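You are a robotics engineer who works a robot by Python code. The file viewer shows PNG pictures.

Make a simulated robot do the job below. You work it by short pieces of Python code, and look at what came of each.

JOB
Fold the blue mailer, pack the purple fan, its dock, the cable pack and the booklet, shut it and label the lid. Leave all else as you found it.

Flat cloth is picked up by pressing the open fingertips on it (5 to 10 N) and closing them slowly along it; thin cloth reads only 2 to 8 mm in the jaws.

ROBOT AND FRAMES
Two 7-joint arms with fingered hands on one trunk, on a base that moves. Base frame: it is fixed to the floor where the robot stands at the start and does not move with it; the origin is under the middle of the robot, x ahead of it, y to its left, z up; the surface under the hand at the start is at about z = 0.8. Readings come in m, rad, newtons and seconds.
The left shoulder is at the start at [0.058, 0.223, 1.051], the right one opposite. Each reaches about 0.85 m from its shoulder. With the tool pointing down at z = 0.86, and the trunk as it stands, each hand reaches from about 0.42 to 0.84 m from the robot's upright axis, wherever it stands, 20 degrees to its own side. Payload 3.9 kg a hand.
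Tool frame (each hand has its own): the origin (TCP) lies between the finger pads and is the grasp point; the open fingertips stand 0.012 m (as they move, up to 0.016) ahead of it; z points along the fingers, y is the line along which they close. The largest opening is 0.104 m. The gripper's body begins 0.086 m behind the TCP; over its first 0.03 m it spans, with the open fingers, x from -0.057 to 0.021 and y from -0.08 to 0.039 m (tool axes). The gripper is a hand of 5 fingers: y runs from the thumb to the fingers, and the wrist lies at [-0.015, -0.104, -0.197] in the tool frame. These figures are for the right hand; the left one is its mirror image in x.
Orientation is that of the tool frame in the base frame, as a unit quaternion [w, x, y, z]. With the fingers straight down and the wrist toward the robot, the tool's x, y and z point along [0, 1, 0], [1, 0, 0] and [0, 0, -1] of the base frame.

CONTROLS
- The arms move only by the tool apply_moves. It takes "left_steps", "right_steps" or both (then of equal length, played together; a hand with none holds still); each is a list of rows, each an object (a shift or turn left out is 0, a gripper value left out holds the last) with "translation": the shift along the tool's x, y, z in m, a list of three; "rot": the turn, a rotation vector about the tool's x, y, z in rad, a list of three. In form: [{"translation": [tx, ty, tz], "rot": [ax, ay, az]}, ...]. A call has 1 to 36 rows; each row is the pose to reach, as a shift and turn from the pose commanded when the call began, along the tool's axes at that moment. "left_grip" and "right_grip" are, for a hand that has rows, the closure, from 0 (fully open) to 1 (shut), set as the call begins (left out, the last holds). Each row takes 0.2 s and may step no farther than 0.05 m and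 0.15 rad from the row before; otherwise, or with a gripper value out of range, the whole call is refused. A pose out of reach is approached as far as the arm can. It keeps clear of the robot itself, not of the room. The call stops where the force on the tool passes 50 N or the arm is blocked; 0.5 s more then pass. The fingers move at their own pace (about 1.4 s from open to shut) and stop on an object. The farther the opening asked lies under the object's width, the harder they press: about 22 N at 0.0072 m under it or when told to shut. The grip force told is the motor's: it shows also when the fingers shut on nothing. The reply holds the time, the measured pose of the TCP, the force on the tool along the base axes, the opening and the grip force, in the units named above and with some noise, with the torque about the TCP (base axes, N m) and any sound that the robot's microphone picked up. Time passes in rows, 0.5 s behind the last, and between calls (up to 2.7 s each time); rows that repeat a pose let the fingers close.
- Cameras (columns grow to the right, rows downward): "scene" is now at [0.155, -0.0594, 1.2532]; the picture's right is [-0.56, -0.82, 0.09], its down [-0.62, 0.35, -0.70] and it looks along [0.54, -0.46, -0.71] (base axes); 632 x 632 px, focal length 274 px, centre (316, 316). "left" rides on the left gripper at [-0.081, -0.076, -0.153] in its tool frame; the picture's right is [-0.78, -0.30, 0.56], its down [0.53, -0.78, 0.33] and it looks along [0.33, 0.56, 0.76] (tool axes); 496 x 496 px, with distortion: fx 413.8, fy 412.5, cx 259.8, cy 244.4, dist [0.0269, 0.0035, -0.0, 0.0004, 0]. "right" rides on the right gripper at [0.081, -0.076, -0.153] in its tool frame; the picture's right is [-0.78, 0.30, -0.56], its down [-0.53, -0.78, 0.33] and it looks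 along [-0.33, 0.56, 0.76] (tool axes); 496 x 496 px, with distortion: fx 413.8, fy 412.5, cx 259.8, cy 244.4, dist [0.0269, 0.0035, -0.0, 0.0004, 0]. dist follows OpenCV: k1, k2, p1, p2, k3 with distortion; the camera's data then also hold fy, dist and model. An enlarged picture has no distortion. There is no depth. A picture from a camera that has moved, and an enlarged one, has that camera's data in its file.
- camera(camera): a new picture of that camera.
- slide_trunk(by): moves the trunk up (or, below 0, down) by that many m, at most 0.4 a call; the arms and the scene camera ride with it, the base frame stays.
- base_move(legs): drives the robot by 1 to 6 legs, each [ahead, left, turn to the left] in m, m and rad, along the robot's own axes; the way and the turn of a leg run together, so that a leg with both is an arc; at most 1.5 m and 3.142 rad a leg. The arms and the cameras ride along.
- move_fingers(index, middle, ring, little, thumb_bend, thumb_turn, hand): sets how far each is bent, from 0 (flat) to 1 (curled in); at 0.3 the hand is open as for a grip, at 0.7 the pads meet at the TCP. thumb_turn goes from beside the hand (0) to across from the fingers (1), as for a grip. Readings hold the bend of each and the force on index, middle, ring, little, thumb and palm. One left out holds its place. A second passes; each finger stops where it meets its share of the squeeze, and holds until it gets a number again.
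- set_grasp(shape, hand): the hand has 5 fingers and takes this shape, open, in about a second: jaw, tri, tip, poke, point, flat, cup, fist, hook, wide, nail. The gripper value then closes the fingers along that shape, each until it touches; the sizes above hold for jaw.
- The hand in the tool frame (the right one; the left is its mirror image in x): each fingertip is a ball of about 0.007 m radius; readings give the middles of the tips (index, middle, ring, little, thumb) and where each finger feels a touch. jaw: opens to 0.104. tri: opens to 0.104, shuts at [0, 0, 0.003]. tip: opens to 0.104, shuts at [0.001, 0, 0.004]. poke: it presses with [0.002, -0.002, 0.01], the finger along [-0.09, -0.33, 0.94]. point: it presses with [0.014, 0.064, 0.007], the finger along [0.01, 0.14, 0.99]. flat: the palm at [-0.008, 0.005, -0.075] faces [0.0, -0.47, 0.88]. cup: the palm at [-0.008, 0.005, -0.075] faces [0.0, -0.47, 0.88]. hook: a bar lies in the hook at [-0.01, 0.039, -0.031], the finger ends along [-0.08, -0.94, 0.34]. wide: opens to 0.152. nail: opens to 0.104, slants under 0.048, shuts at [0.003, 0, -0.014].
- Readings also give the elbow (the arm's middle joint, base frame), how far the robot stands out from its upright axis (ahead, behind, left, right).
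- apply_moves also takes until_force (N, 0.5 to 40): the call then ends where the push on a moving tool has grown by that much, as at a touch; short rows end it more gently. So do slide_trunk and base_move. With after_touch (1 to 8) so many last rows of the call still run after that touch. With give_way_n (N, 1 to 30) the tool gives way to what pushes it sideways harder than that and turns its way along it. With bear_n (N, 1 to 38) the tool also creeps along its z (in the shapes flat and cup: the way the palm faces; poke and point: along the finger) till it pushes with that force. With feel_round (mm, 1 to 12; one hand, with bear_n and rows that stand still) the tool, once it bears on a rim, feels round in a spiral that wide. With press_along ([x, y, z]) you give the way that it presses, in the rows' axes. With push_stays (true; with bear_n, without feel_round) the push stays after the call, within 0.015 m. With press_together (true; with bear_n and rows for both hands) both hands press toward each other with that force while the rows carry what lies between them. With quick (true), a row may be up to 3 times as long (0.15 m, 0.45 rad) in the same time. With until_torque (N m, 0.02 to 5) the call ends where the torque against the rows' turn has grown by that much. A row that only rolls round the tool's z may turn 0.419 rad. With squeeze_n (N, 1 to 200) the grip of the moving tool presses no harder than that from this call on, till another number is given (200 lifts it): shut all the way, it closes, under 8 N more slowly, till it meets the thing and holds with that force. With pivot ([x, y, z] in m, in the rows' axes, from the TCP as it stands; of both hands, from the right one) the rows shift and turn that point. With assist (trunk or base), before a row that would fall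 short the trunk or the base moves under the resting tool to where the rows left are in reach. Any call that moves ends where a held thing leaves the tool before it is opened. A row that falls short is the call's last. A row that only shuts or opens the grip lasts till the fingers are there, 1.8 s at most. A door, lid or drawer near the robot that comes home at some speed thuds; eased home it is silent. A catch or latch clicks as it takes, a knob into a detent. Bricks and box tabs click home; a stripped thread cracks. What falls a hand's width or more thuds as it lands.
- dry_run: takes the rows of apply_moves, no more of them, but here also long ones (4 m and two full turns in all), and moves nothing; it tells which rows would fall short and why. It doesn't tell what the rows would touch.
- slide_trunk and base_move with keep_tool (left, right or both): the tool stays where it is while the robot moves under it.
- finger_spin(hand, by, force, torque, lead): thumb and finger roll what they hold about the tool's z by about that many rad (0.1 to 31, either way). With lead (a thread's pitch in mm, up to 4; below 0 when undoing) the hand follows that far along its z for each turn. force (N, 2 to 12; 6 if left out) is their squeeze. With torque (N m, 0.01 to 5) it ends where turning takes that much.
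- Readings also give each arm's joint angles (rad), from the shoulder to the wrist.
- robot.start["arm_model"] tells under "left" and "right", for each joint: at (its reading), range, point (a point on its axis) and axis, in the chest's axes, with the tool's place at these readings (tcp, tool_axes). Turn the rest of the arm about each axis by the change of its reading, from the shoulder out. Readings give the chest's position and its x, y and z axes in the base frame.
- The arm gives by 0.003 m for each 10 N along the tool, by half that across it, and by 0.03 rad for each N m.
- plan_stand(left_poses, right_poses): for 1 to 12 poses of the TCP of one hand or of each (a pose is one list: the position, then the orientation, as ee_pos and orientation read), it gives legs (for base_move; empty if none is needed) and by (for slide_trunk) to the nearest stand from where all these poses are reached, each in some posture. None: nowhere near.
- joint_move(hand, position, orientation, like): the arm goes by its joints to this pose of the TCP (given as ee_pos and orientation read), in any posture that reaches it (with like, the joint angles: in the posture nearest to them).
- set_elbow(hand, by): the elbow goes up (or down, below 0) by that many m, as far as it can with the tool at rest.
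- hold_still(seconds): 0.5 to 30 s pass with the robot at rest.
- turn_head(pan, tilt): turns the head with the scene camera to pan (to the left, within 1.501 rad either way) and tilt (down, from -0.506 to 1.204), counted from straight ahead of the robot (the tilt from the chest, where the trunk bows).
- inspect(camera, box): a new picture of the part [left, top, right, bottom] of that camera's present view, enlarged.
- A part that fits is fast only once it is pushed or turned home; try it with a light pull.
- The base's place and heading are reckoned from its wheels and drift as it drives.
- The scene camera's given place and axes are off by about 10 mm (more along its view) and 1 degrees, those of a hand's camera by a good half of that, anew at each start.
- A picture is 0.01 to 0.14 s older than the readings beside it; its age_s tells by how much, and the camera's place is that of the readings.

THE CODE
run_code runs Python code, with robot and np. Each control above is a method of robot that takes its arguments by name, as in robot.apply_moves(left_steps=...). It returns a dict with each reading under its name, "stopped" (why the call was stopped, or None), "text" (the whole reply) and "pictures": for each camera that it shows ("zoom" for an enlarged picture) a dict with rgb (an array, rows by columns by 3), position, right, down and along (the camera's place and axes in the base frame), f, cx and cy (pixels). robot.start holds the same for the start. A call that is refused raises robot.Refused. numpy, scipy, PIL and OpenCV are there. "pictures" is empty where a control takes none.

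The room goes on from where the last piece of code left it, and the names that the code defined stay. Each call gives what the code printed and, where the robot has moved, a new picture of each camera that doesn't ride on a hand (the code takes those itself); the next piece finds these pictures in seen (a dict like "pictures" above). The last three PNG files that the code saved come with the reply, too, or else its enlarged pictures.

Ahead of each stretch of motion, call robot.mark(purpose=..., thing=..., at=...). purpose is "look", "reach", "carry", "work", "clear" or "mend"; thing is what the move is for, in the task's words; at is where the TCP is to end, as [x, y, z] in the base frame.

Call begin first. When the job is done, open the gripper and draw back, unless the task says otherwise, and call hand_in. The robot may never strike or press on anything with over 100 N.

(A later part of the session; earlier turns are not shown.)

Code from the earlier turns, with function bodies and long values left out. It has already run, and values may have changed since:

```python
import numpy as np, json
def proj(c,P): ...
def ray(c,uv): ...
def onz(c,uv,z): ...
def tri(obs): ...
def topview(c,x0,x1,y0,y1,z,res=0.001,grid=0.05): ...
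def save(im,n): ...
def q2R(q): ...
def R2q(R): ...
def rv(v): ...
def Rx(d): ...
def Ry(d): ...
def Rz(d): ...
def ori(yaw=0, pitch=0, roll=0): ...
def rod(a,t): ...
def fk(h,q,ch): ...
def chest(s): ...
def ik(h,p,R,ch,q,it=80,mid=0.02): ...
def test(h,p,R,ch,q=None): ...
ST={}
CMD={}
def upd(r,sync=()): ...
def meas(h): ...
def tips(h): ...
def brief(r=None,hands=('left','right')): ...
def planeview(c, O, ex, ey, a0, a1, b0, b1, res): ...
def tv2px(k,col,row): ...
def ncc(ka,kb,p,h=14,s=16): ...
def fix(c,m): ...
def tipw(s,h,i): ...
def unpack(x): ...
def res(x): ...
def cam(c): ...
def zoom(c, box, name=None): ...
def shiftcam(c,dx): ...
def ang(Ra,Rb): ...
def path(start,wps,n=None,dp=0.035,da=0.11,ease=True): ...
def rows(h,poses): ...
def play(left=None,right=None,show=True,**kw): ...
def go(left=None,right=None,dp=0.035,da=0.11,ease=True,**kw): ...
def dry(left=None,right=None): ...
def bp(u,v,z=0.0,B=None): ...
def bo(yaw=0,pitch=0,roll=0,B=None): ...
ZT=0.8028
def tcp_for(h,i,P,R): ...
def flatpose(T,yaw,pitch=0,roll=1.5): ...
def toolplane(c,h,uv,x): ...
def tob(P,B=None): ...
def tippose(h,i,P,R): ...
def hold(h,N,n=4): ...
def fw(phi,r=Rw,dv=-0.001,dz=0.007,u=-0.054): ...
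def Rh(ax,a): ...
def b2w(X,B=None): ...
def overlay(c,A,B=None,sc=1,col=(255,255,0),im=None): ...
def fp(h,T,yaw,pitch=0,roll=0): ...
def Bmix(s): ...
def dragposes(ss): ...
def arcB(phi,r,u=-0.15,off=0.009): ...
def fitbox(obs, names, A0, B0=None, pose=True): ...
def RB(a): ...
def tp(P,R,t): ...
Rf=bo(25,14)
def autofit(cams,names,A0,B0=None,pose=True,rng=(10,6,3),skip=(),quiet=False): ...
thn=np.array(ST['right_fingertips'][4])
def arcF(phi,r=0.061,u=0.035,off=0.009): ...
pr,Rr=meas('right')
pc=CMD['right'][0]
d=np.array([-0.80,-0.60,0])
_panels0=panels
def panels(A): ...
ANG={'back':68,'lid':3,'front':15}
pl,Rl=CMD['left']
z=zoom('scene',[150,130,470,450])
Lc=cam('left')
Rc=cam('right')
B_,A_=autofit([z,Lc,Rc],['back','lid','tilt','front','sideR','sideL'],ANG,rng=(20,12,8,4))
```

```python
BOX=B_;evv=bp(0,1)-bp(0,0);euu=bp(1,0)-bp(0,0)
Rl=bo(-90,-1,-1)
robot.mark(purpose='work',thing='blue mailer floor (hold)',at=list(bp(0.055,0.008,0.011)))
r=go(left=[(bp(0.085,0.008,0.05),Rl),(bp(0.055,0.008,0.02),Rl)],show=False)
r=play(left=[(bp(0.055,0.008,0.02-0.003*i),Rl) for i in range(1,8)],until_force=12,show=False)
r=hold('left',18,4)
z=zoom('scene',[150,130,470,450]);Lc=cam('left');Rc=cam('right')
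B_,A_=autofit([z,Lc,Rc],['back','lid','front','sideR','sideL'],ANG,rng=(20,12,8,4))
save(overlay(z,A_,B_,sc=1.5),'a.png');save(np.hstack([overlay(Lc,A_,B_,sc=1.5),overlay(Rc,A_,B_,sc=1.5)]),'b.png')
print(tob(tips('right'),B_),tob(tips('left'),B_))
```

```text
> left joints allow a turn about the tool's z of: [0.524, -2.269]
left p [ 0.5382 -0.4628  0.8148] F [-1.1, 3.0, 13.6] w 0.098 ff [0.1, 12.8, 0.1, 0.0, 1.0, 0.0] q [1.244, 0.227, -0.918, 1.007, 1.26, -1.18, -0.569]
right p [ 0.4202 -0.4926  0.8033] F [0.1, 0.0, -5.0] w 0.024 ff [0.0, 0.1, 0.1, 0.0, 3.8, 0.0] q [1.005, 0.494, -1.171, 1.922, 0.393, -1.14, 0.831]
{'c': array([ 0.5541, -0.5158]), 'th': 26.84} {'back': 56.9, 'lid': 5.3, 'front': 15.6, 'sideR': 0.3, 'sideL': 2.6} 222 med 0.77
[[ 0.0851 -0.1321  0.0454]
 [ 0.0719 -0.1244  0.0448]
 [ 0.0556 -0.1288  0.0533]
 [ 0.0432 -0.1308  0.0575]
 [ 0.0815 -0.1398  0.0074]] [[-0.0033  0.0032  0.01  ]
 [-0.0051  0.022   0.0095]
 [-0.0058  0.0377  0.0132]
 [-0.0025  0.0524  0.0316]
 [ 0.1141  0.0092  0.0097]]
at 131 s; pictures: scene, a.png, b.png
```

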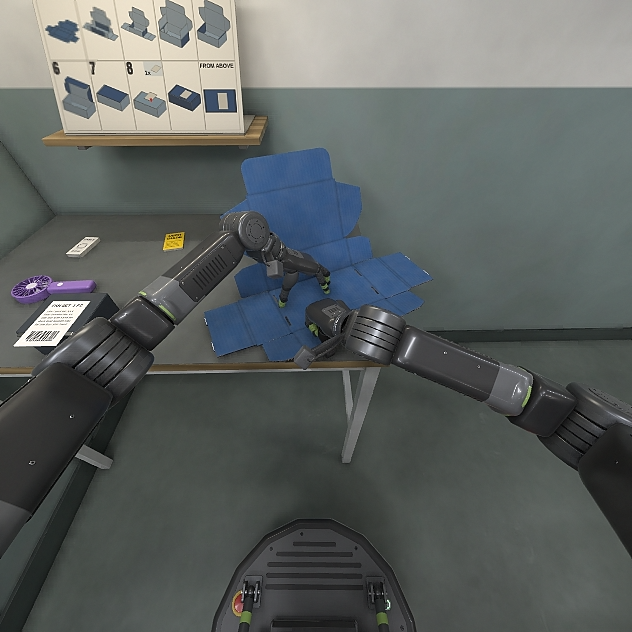

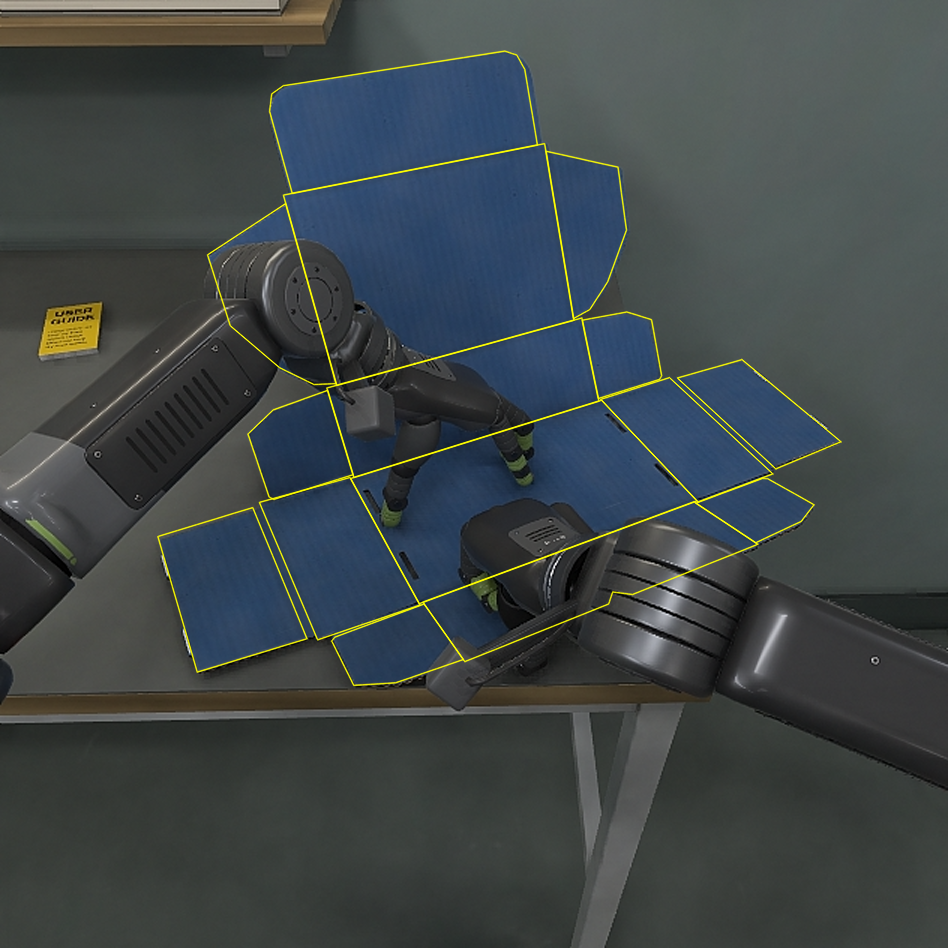

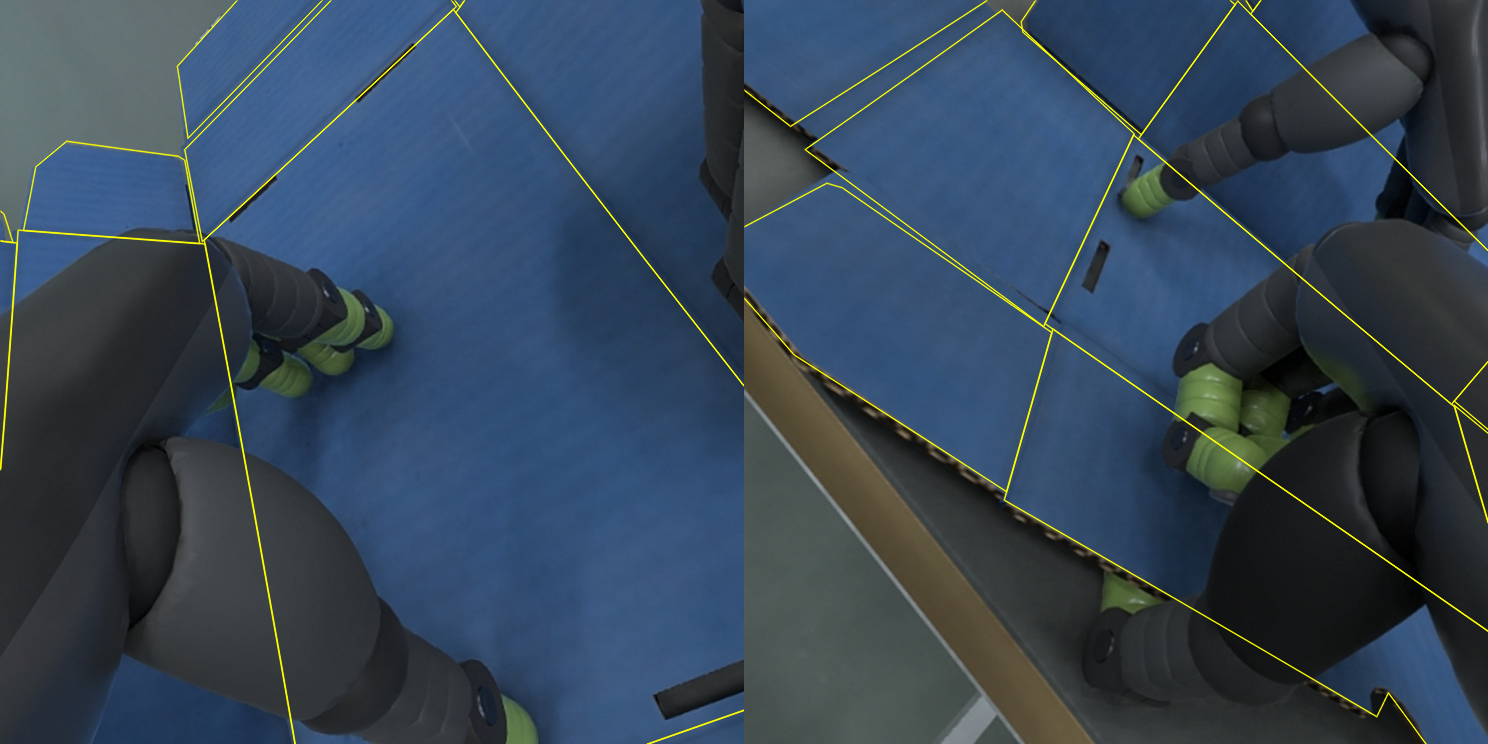

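```python
BOX=B_;evv=bp(0,1)-bp(0,0);euu=bp(1,0)-bp(0,0)
Rf=CMD['right'][1]
robot.mark(purpose='work',thing='front wall of the mailer',at=list(tp(arcF(50,0.065,0.036),Rf,thn)[0]))
r=play(right=[tp(arcF(a,rr,u),Rf,thn) for a,rr,u in [(19,0.066,0.078),(24,0.067,0.073)]])
r=play(right=[tp(arcF(a,rr,u),Rf,thn) for a,rr,u in [(30,0.067,0.064),(37,0.067,0.054),(44,0.066,0.044),(50,0.065,0.036)]])
z=zoom('scene',[150,130,470,450]);Lc=cam('left');Rc=cam('right')
B_,A_=autofit([z,Lc,Rc],['back','lid','front','sideR','sideL'],dict(A_,front=50),rng=(20,12,8,4))
save(overlay(z,A_,B_,sc=1.5),'a.png');save(np.hstack([overlay(Lc,A_,B_,sc=1.5),overlay(Rc,A_,B_,sc=1.5)]),'b.png')
print(tob(tips('right'),B_)[4],ST.get('right_touch'))
```

```text
> right joints allow a turn about the tool's z of: [1.222, -3.665]
left p [ 0.5397 -0.4644  0.8139] F [-2.6, 3.3, 18.7] w 0.0969 ff [0.1, 16.4, 0.0, 0.0, 1.2, 0.0] q [1.243, 0.223, -0.916, 1.002, 1.262, -1.175, -0.576]
right p [ 0.4212 -0.5     0.8102] F [-0.9, 2.1, -5.5] w 0.0243 ff [0.0, 0.0, 0.0, 0.0, 4.9, 0.1] q [1.012, 0.513, -1.159, 1.932, 0.415, -1.14, 0.82]
  > right joints allow a turn about the tool's z of: [2.269, -3.491]
left p [ 0.5397 -0.4651  0.8124] F [0.2, 0.5, 15.8] w 0.0957 ff [0.1, 12.6, 0.0, 0.1, 3.5, 0.1] q [1.243, 0.222, -0.918, 1.0, 1.258, -1.175, -0.572]
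right p [ 0.4545 -0.5275  0.8359] F [-3.7, 1.5, -4.0] w 0.0248 ff [0.0, 0.1, 0.0, 0.0, 5.0, 0.0] q [1.08, 0.559, -1.11, 1.874, 0.552, -1.101, 0.728]
{'c': array([ 0.5548, -0.5194]), 'th': 28.41} {'back': 55.1, 'lid': 11.5, 'front': 48.0, 'sideR': 0.3, 'sideL': 3.5} 188 med 0.68
[ 0.0438 -0.1247  0.0383] [None, None, None, None, [0.0026, -0.0253, -0.0158]]
at 133 s; pictures: scene, a.png, b.png
```

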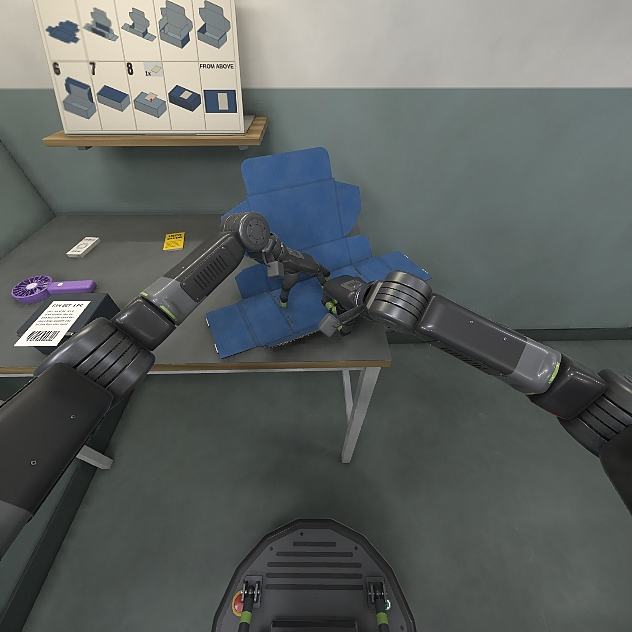

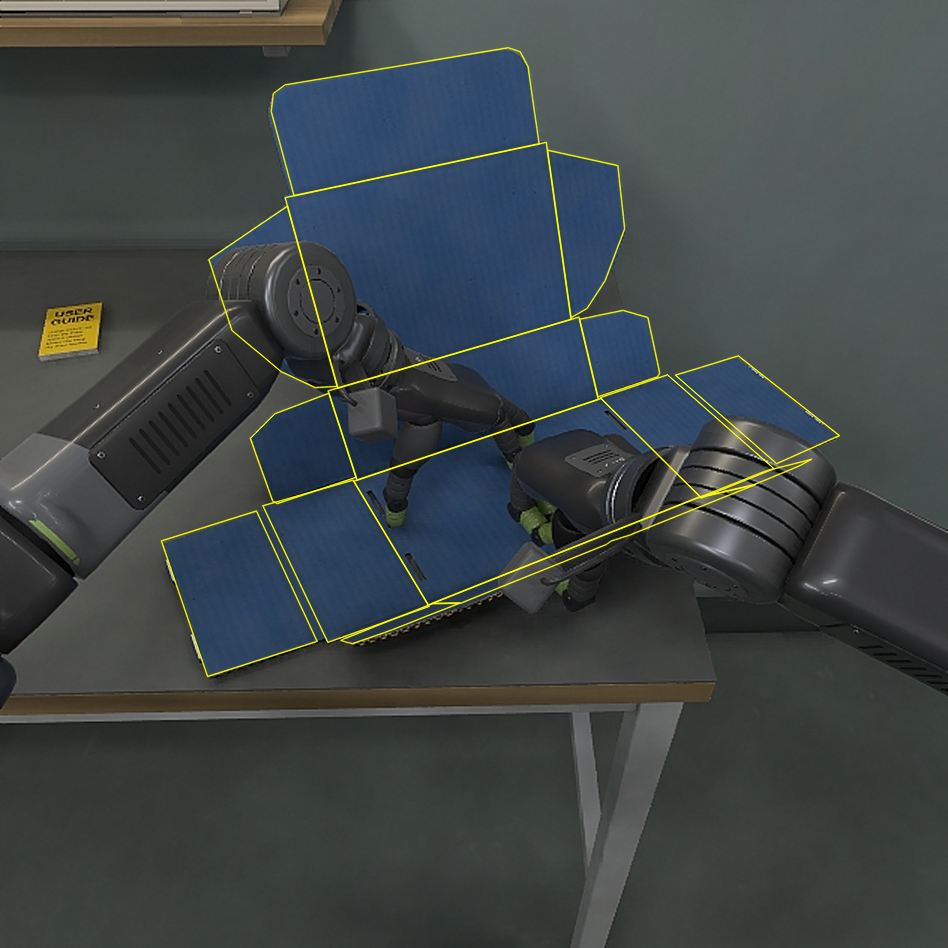

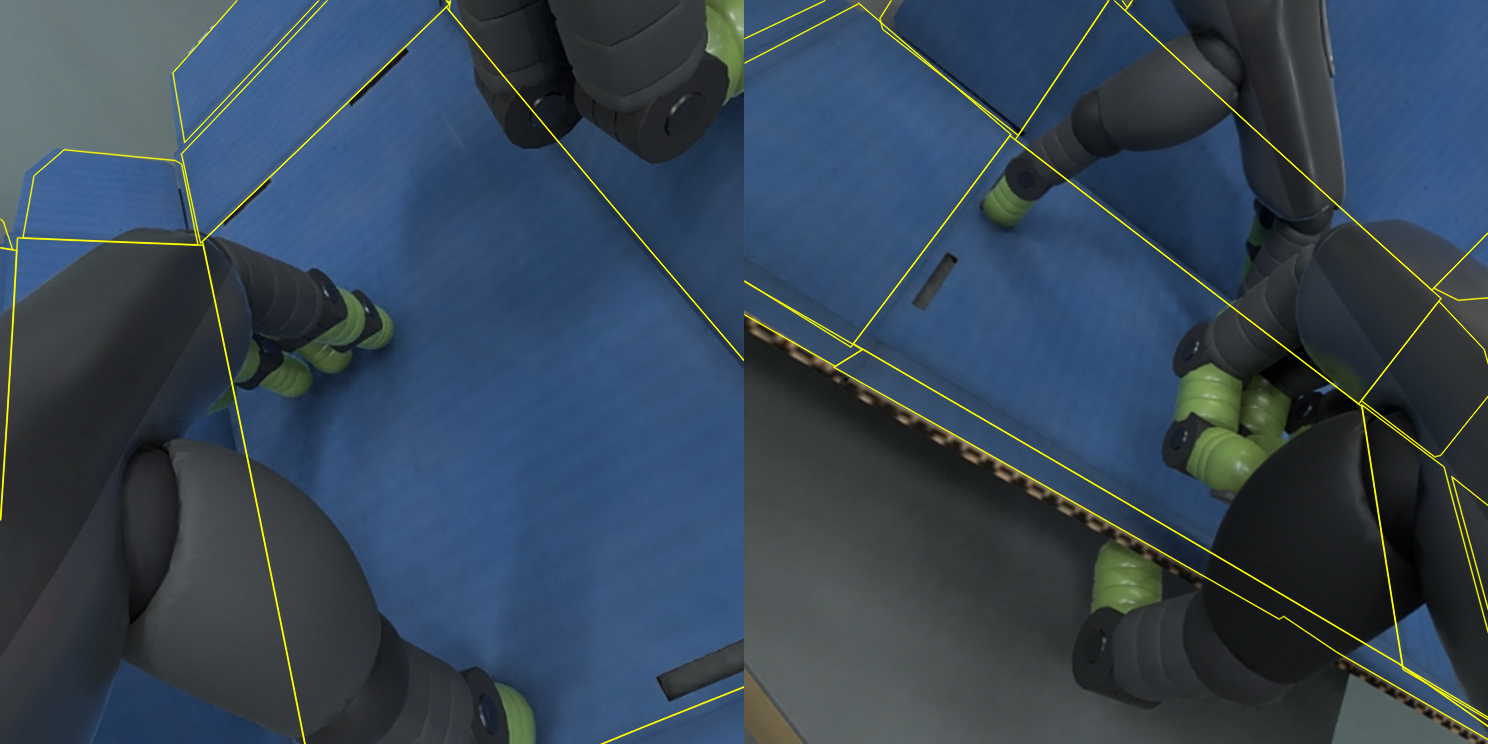

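```python
BOX=B_;evv=bp(0,1)-bp(0,0);euu=bp(1,0)-bp(0,0)
robot.mark(purpose='work',thing='front wall of the mailer',at=list(tp(arcF(122,0.064,-0.07),Rf,thn)[0]))
r=play(right=[tp(arcF(a,rr,u),Rf,thn) for a,rr,u in [(57,0.062,0.032),(65,0.060,0.018),(72,0.058,0.0),(78,0.058,-0.02),(84,0.059,-0.04),(91,0.061,-0.056),(99,0.063,-0.066),(108,0.064,-0.07),(116,0.064,-0.07),(122,0.064,-0.07)]])
z=zoom('scene',[150,130,470,450]);Lc=cam('left');Rc=cam('right')
B_,A_=autofit([z,Lc,Rc],['back','lid','front','sideR','sideL'],dict(A_,front=118),rng=(20,12,8,4))
save(overlay(z,A_,B_,sc=1.5),'a.png');save(np.hstack([overlay(Lc,A_,B_,sc=1.5),overlay(Rc,A_,B_,sc=1.5)]),'b.png')
print(tob(tips('right'),B_)[4],ST.get('right_touch'))
```

```text
> right joints allow a turn about the tool's z of: [2.269, -1.222]
left p [ 0.5404 -0.4663  0.8124] F [3.9, 0.5, 17.5] w 0.0946 ff [0.0, 15.0, 0.0, 0.0, 2.1, 0.1] q [1.241, 0.22, -0.918, 0.997, 1.257, -1.166, -0.574]
right p [ 0.573  -0.5926  0.8539] F [-3.4, -1.9, 0.5] w 0.0242 ff [0.0, 0.1, 0.1, 0.0, 3.7, 0.0] q [1.234, 0.534, -1.077, 1.405, 0.892, -0.88, 0.326]
{'c': array([ 0.5549, -0.5194]), 'th': 28.55} {'back': 58.7, 'lid': 5.5, 'front': 119.5, 'sideR': -0.1, 'sideL': 3.1} 335 med 0.54
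[-0.0713 -0.0501  0.0573] [None, None, None, None, [-0.0021, -0.0239, -0.0064]]
at 136 s; pictures: scene, a.png, b.png
```

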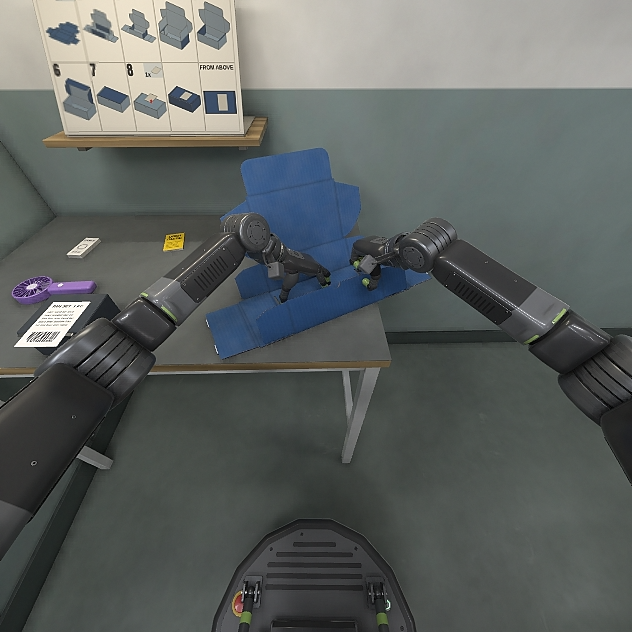

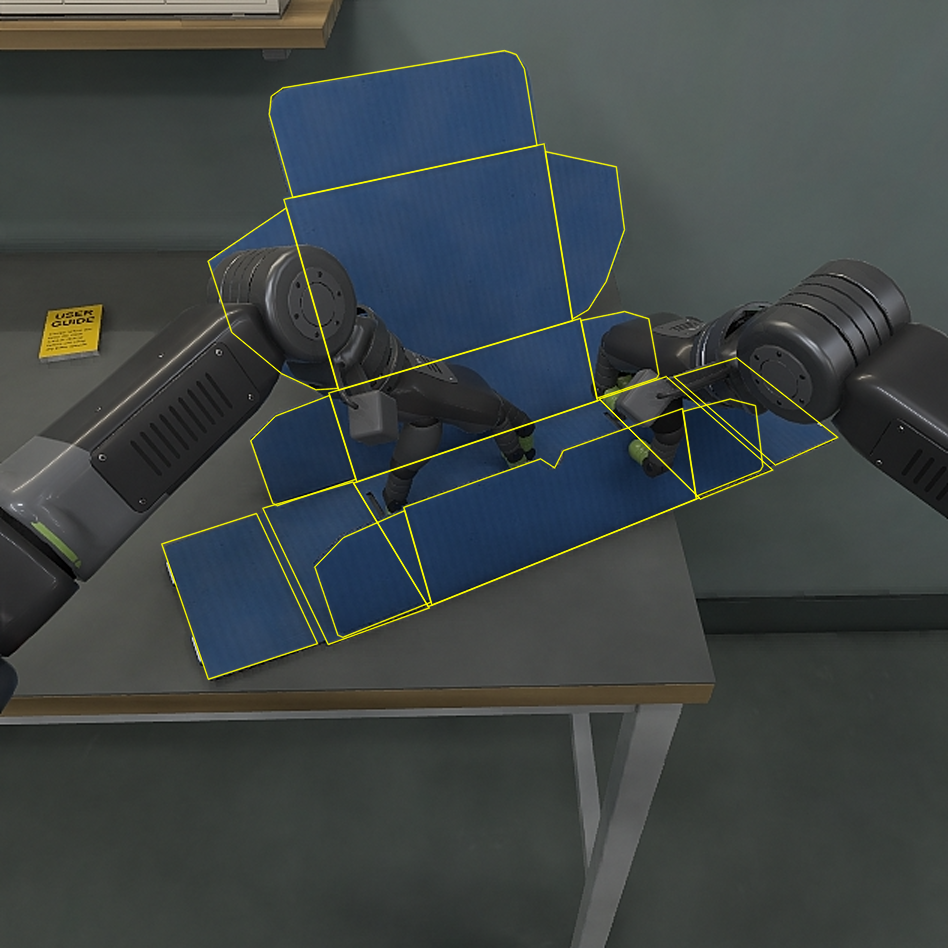

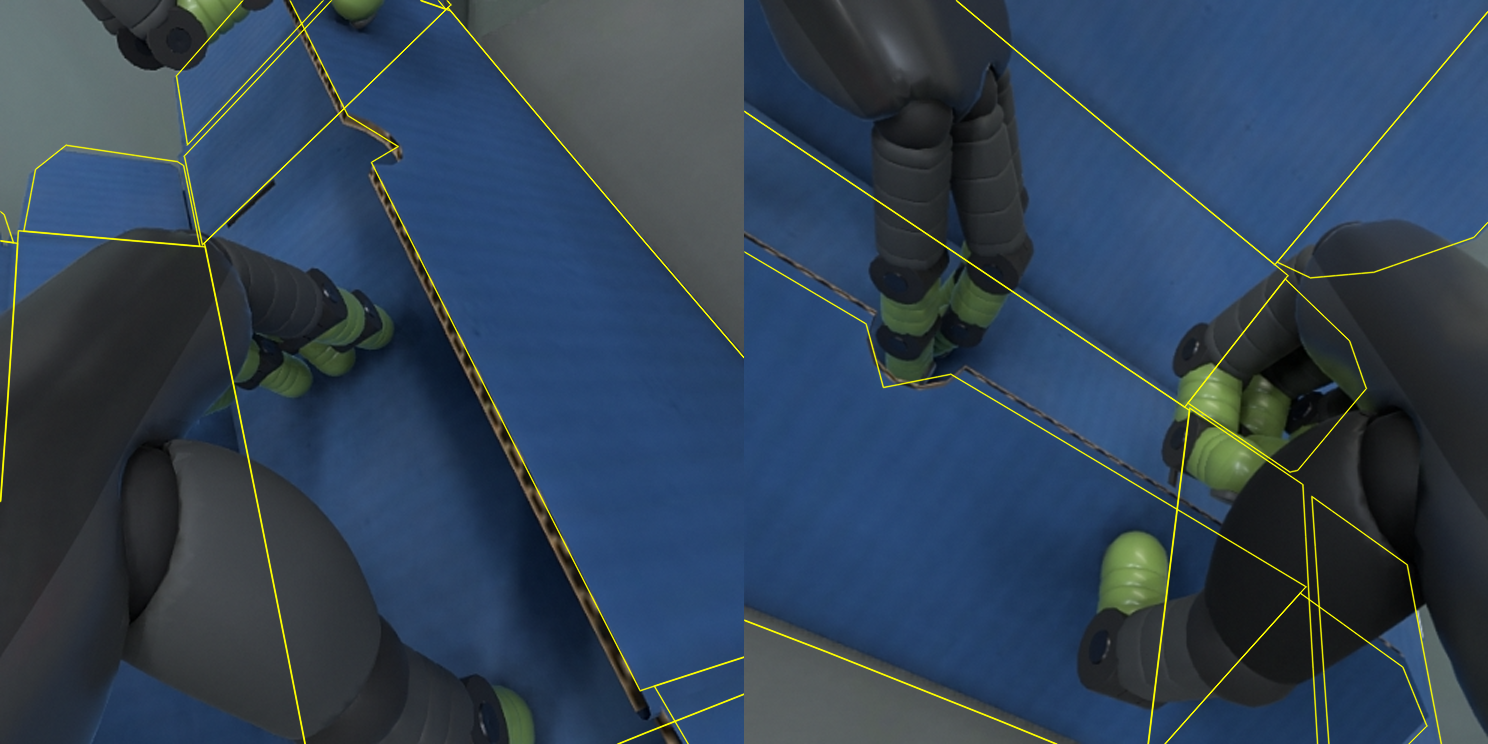

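```python
BOX=B_
robot.mark(purpose='work',thing='front wall of the mailer',at=list(tp(arcF(152,0.064,-0.07),Rf,thn)[0]))
Rf2=[bo(0,p) for p in (12,10,8,7,6,5,4,3)]
r=play(right=[tp(arcF(a,0.063,-0.07),R_,thn) for a,R_ in zip((127,132,136,140,144,148,151,154),Rf2)],until_force=6)
print(tob(tips('right'))[4],ST.get('right_touch'))
Lc=cam('left');Rc=cam('right');z=zoom('scene',[150,130,470,450])
B_,A_=autofit([z,Lc,Rc],['back','lid','front','sideR','sideL'],dict(A_,front=140),rng=(20,12,8,4))
for k in range(4):
    r=upd(robot.hold_still(seconds=[1,3,6,10][k]));print(ST['t'],ST['right_force'],ST['right_finger forces'])
save(np.hstack([overlay(Lc,A_,B_,sc=1.5),overlay(Rc,A_,B_,sc=1.5)]),'b.png')
z=zoom('scene',[150,130,470,450]);Lc=cam('left');Rc=cam('right')
B_,A_=autofit([z,Lc,Rc],['back','lid','front','sideR','sideL'],A_,rng=(12,8,4))
```

```text
STOPPED: stopped in row 6 (right hand): the force on the tool changed by as much as was asked; the commanded pose now lies on the row's line, as far along as the tool got
  > right joints allow a turn about the tool's z of: [1.92, -0.873]
  > stopped in row 6 (right hand): the force on the tool changed by as much as was asked; the commanded pose now lies on the row's line, as far along as the tool got
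left p [ 0.5406 -0.4661  0.8122] F [4.3, -1.0, 17.1] w 0.0957 ff [0.1, 14.0, 0.0, 0.0, 2.8, 0.0] q [1.241, 0.218, -0.918, 0.995, 1.257, -1.166, -0.574]
right p [ 0.5855 -0.5865  0.8405] F [-3.2, -2.0, 1.8] w 0.0236 ff [0.0, 0.0, 0.0, 0.0, 4.3, 0.1] q [1.3, 0.428, -1.103, 1.22, 0.979, -0.967, 0.229]
[-0.072  -0.0352  0.0478] [None, None, None, None, [-0.0016, -0.0237, -0.0065]]
{'c': array([ 0.5552, -0.5196]), 'th': 28.6} {'back': 55.1, 'lid': 11.9, 'front': 138.8, 'sideR': -0.2, 'sideL': 2.7} 292 med 0.53
141.8 [-2.7, -1.8, 2.5] [0.0, 0.0, 0.0, 0.0, 3.6, 0.0]
144.8 [-3.3, -1.1, 3.6] [0.0, 0.0, 0.0, 0.1, 4.6, 0.0]
150.9 [-2.5, -1.5, 2.3] [0.0, 0.0, 0.0, 0.0, 4.4, 0.0]
161.0 [-3.5, -2.2, 2.5] [0.0, 0.1, 0.0, 0.0, 4.4, 0.0]
{'c': array([ 0.5536, -0.5201]), 'th': 28.6} {'back': 58.1, 'lid': 6.7, 'front': 140.5, 'sideR': -0.9, 'sideL': 3.8} 304 med 0.93
at 162 s; pictures: scene, b.png
```

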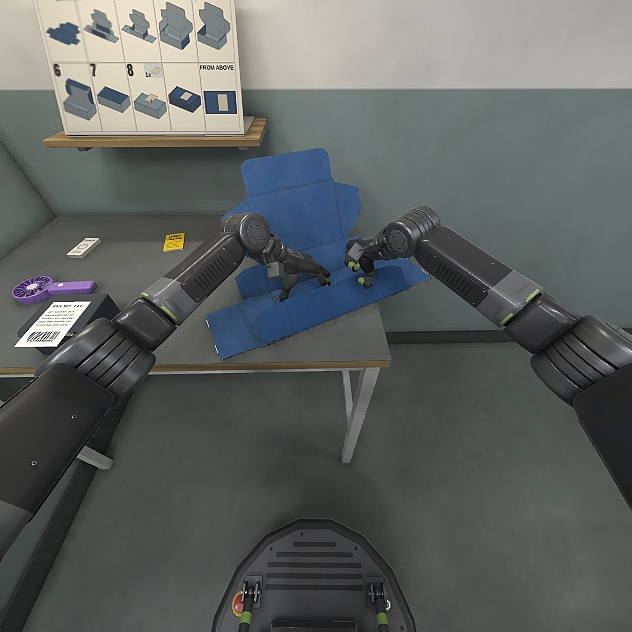

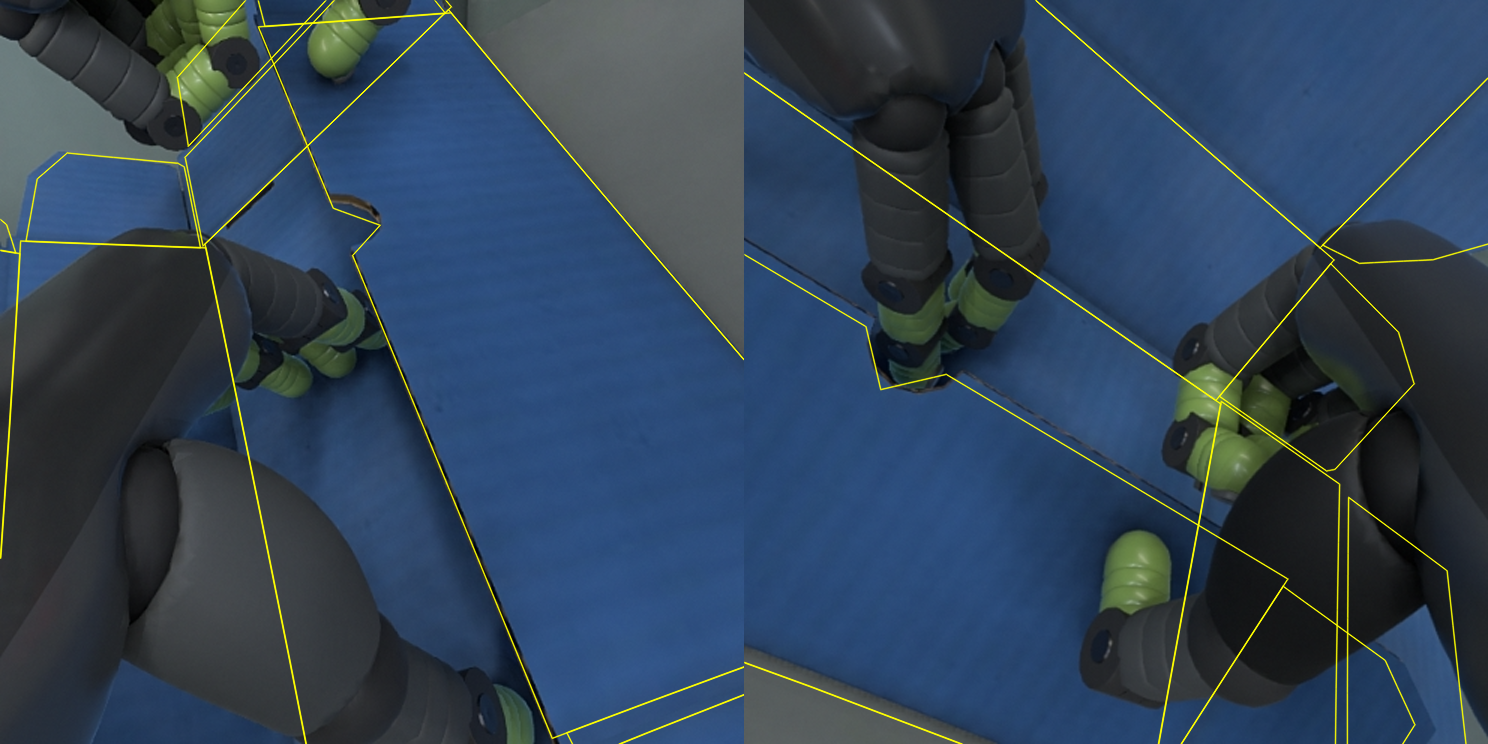

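```python
robot.mark(purpose='clear',thing='front wall of the mailer',at=list(tp(arcF(55,0.07,-0.07),Rf,thn)[0]))
for seq in ((128,118,108),(99,90),(83,76),(68,60,52)):
    r=play(right=[tp(arcF(a,0.064,-0.07),bo(0,10),thn) for a in seq],show=False)
    Lc=cam('left');Rc=cam('right');z=zoom('scene',[150,130,470,450])
    print(seq[-1],ST['right_force'],ST['right_finger forces'],tob(tips('right'))[4])
    B_,A_=autofit([z,Lc,Rc],['front'],dict(A_,front=max(seq[-1],70)),pose=False,rng=(25,12,8,4))
save(overlay(z,A_,B_,sc=1.5),'a.png');save(np.hstack([overlay(Lc,A_,B_,sc=1.5),overlay(Rc,A_,B_,sc=1.5)]),'b.png')
```

```text
108 [-1.0, -1.5, 0.8] [0.0, 0.0, 0.0, 0.0, 1.2, 0.0] [-0.0689 -0.0677  0.0606]
{'c': array([ 0.5549, -0.5194]), 'th': 28.55} {'back': 58.1, 'lid': 6.7, 'front': 105.7, 'sideR': -0.9, 'sideL': 3.8} 332 med 0.79
90 [-0.2, -0.4, -0.5] [0.1, 0.0, 0.0, 0.1, 0.2, 0.0] [-0.0697 -0.0857  0.0601]
{'c': array([ 0.5549, -0.5194]), 'th': 28.55} {'back': 58.1, 'lid': 6.7, 'front': 86.0, 'sideR': -0.9, 'sideL': 3.8} 320 med 0.86
76 [0.3, 0.4, 0.4] [0.0, 0.0, 0.0, 0.0, 0.1, 0.0] [-0.0699 -0.1016  0.0566]
{'c': array([ 0.5549, -0.5194]), 'th': 28.55} {'back': 58.1, 'lid': 6.7, 'front': 79.3, 'sideR': -0.9, 'sideL': 3.8} 317 med 0.91
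52 [0.0, 1.5, 1.1] [0.7, 0.0, 0.1, 0.0, 0.1, 0.0] [-0.0702 -0.1257  0.0452]
{'c': array([ 0.5549, -0.5194]), 'th': 28.55} {'back': 58.1, 'lid': 6.7, 'front': 74.4, 'sideR': -0.9, 'sideL': 3.8} 191 med 0.89
at 174 s; pictures: scene, a.png, b.png
```

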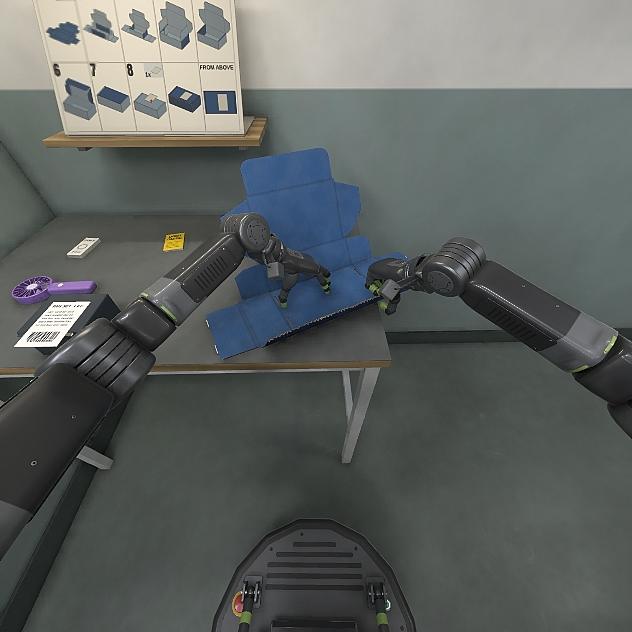

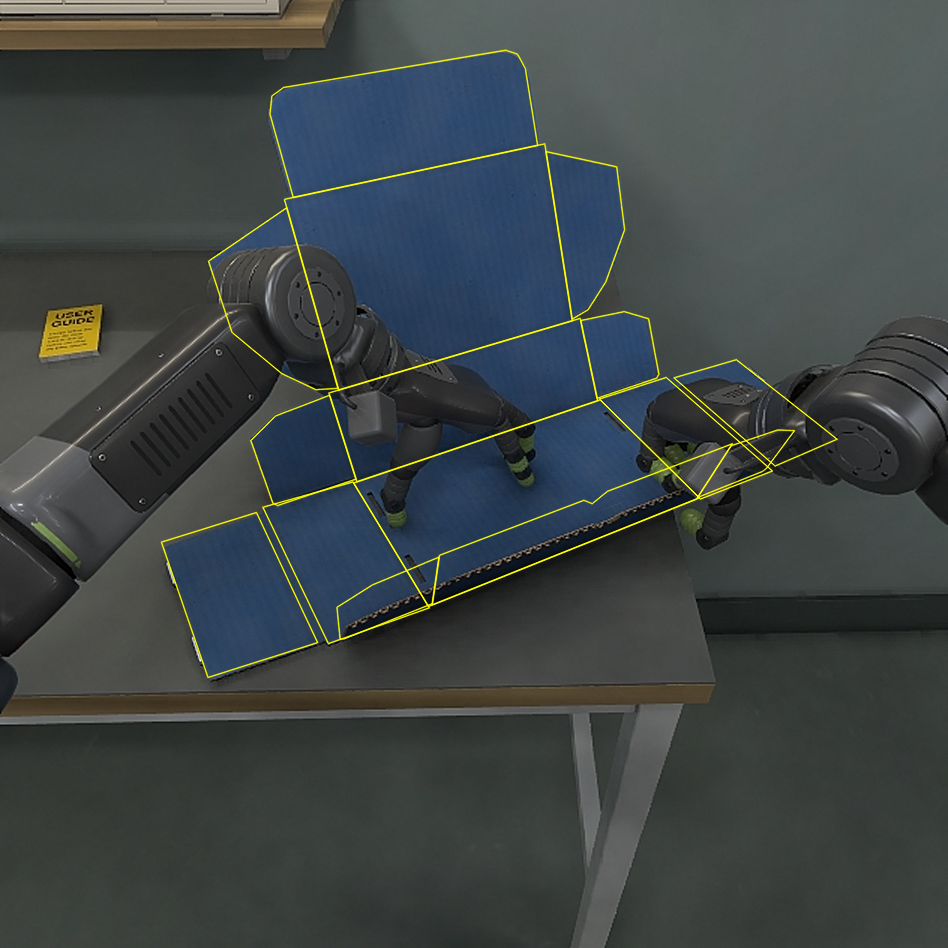

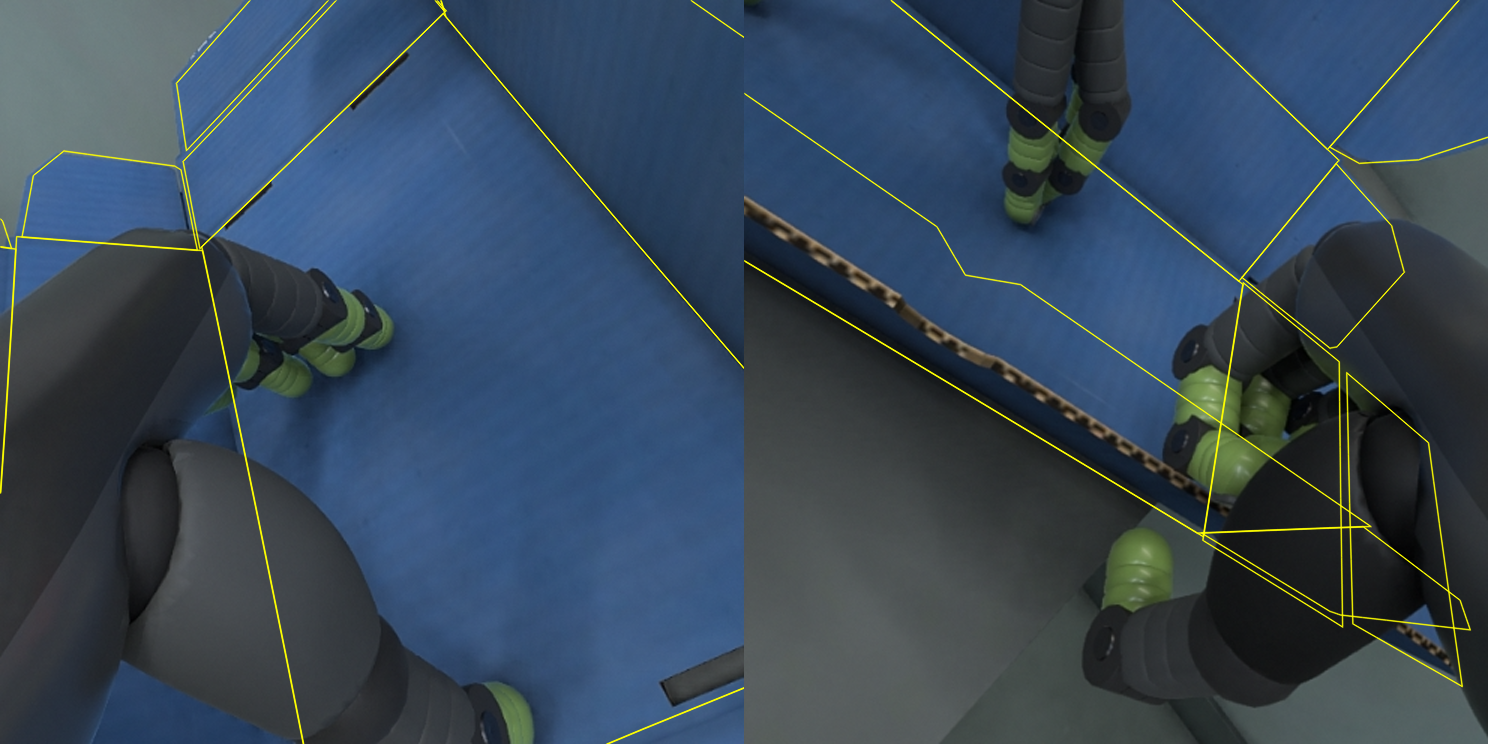

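```python
robot.mark(purpose='clear',thing='front wall of the mailer',at=[0.42,-0.72,0.95])
pl,Rl=CMD['left']
r=go(right=[tp(arcF(72,0.068,-0.072),bo(0,10),thn),tp(bp(-0.085,-0.115,0.105),bo(0,10),thn),([0.44,-0.72,0.95],ori(45,5))],
     left=[(pl+[0,0,0.03],Rl),(bp(0.07,-0.01,0.10),bo(-85,0)),(bp(0.08,-0.075,0.125),ori(-40,0))])
z=zoom('scene',[150,130,470,450]);Lc=cam('left');Rc=cam('right')
B_,A_=autofit([z,Lc,Rc],['back','lid','front','sideR','sideL'],dict(A_,front=78),rng=(20,12,8,4))
save(overlay(z,A_,B_,sc=1.5),'a.png');save(np.hstack([overlay(Lc,A_,B_,sc=1.5),overlay(Rc,A_,B_,sc=1.5)]),'b.png')
```

```text
left OFF by [-0.0007 -0.0055 -0.0126] 0.032
  > left joints allow a turn about the tool's z of: [1.745, -2.618]
  > right joints allow a turn about the tool's z of: [3.142, -2.618]
left p [ 0.4501 -0.4905  0.9152] F [0.2, -0.7, 0.7] w 0.1039 ff [0.0, 0.0, 0.0, 0.1, 0.0, 0.0] q [1.304, 0.33, -0.974, 1.63, 0.972, -1.454, 0.351]
right p [ 0.4387 -0.7209  0.952 ] F [-0.5, 0.3, -0.5] w 0.0231 ff [0.1, 0.0, 0.0, 0.1, 0.0, 0.1] q [1.3, 0.986, -0.904, 1.77, 1.491, -1.223, -0.093]
{'c': array([ 0.5565, -0.519 ]), 'th': 28.31} {'back': 55.6, 'lid': 11.2, 'front': 66.7, 'sideR': -0.6, 'sideL': 0.7} 470 med 1.09
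at 177 s; pictures: scene, a.png, b.png
```

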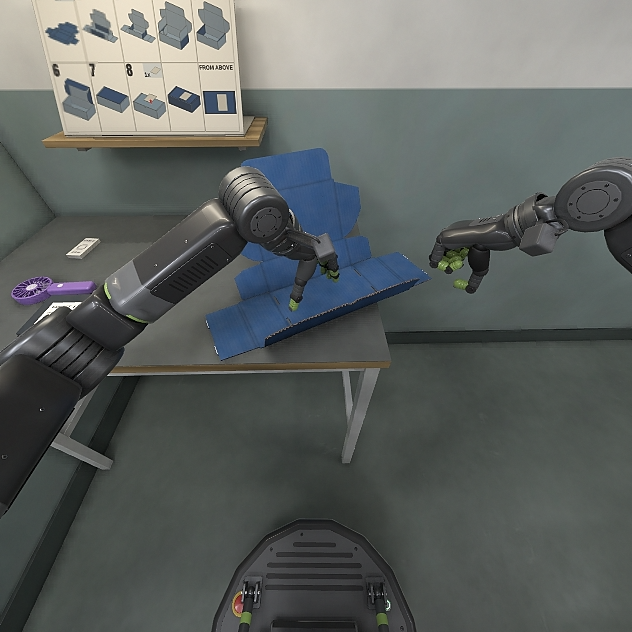

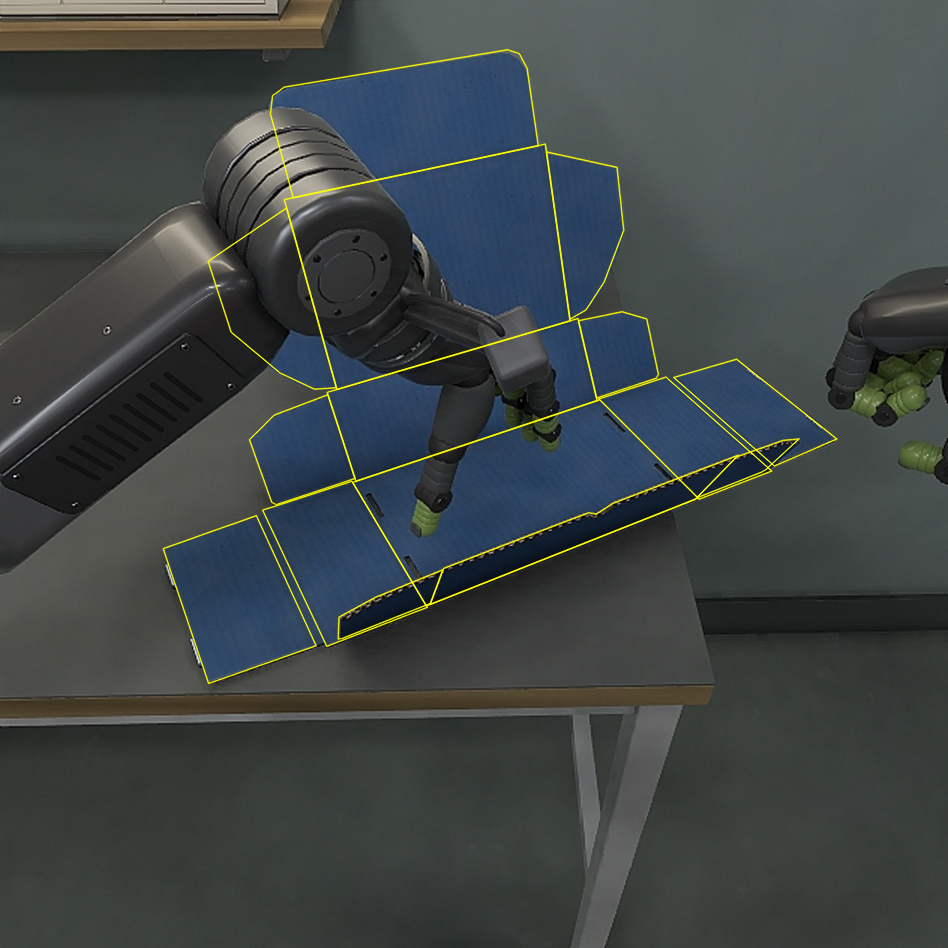

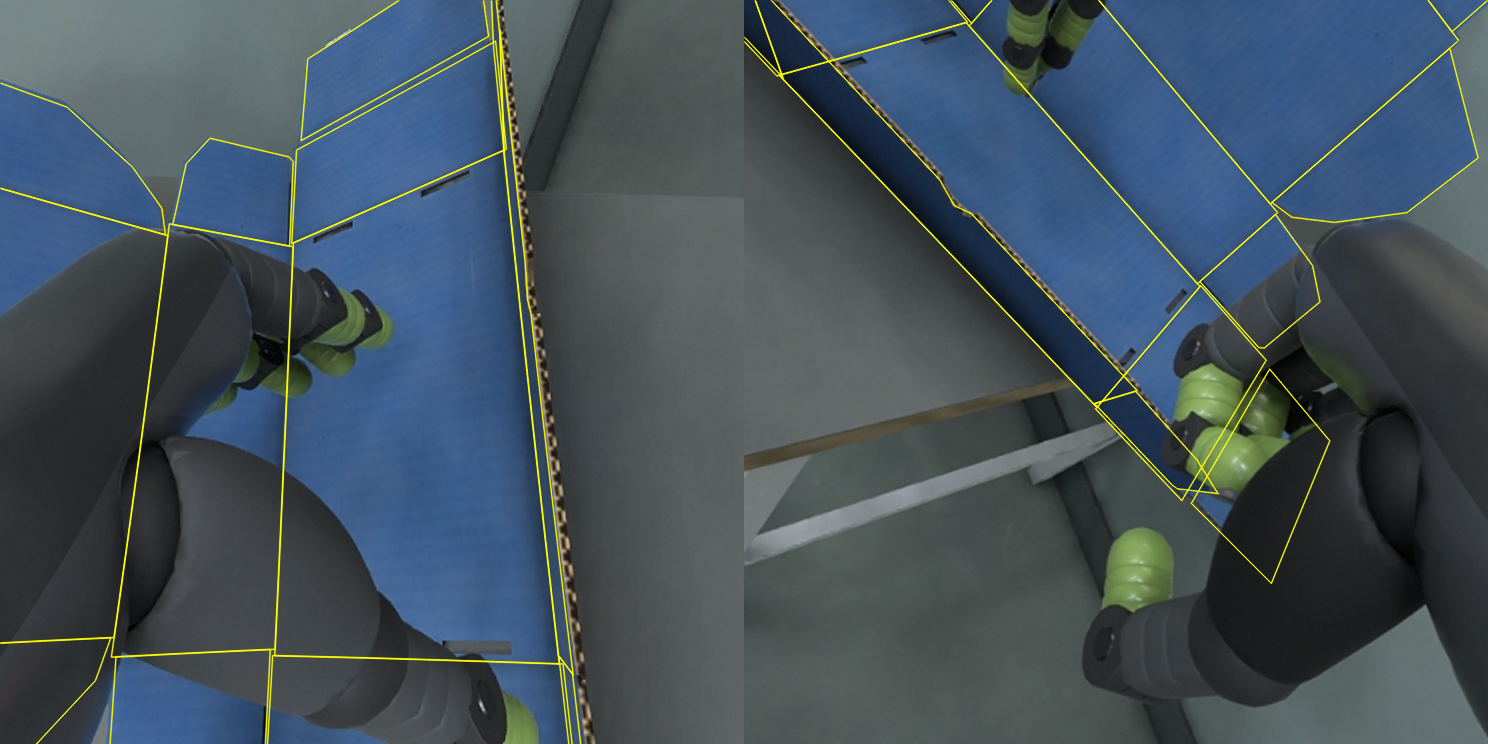

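```python
BOX=B_;ANG=A_
robot.mark(purpose='reach',thing='right ears and side wall of the mailer',at=[0.665,-0.775,0.95])
r=upd(robot.base_move(legs=[[0.0955,-0.375,0.485]]),('left','right'));brief();print(ST['robot x, y, heading'],ST['stands out'])
z=zoom('scene',[150,110,490,450]);Lc=cam('left');Rc=cam('right')
B_,A_=autofit([z,Lc,Rc],['back','lid','front','sideR','sideL'],ANG,rng=(25,12,8,4))
save(overlay(z,A_,B_,sc=1.5),'a.png');save(np.hstack([overlay(Lc,A_,B_,sc=1.5),overlay(Rc,A_,B_,sc=1.5)]),'b.png')
```

```text
left p [ 0.5735 -0.5895  0.9138] F [0.8, -0.2, 1.0] w 0.1039 ff [0.0, 0.1, 0.1, 0.0, 0.0, 0.0] q [1.304, 0.33, -0.976, 1.628, 0.972, -1.452, 0.349]
right p [ 0.6665 -0.8027  0.9508] F [0.2, 0.0, 0.9] w 0.0231 ff [0.0, 0.0, 0.0, 0.0, 0.1, 0.0] q [1.299, 0.988, -0.904, 1.77, 1.491, -1.223, -0.093]
[0.0863, -0.8412, 0.474] [0.629, 0.408, 0.387, 0.568]
{'c': array([ 0.5577, -0.5237]), 'th': 28.62} {'back': 52.4, 'lid': 21.2, 'front': 71.0, 'sideR': -0.8, 'sideL': 1.2} 360 med 0.76
at 180 s; pictures: scene, a.png, b.png
```

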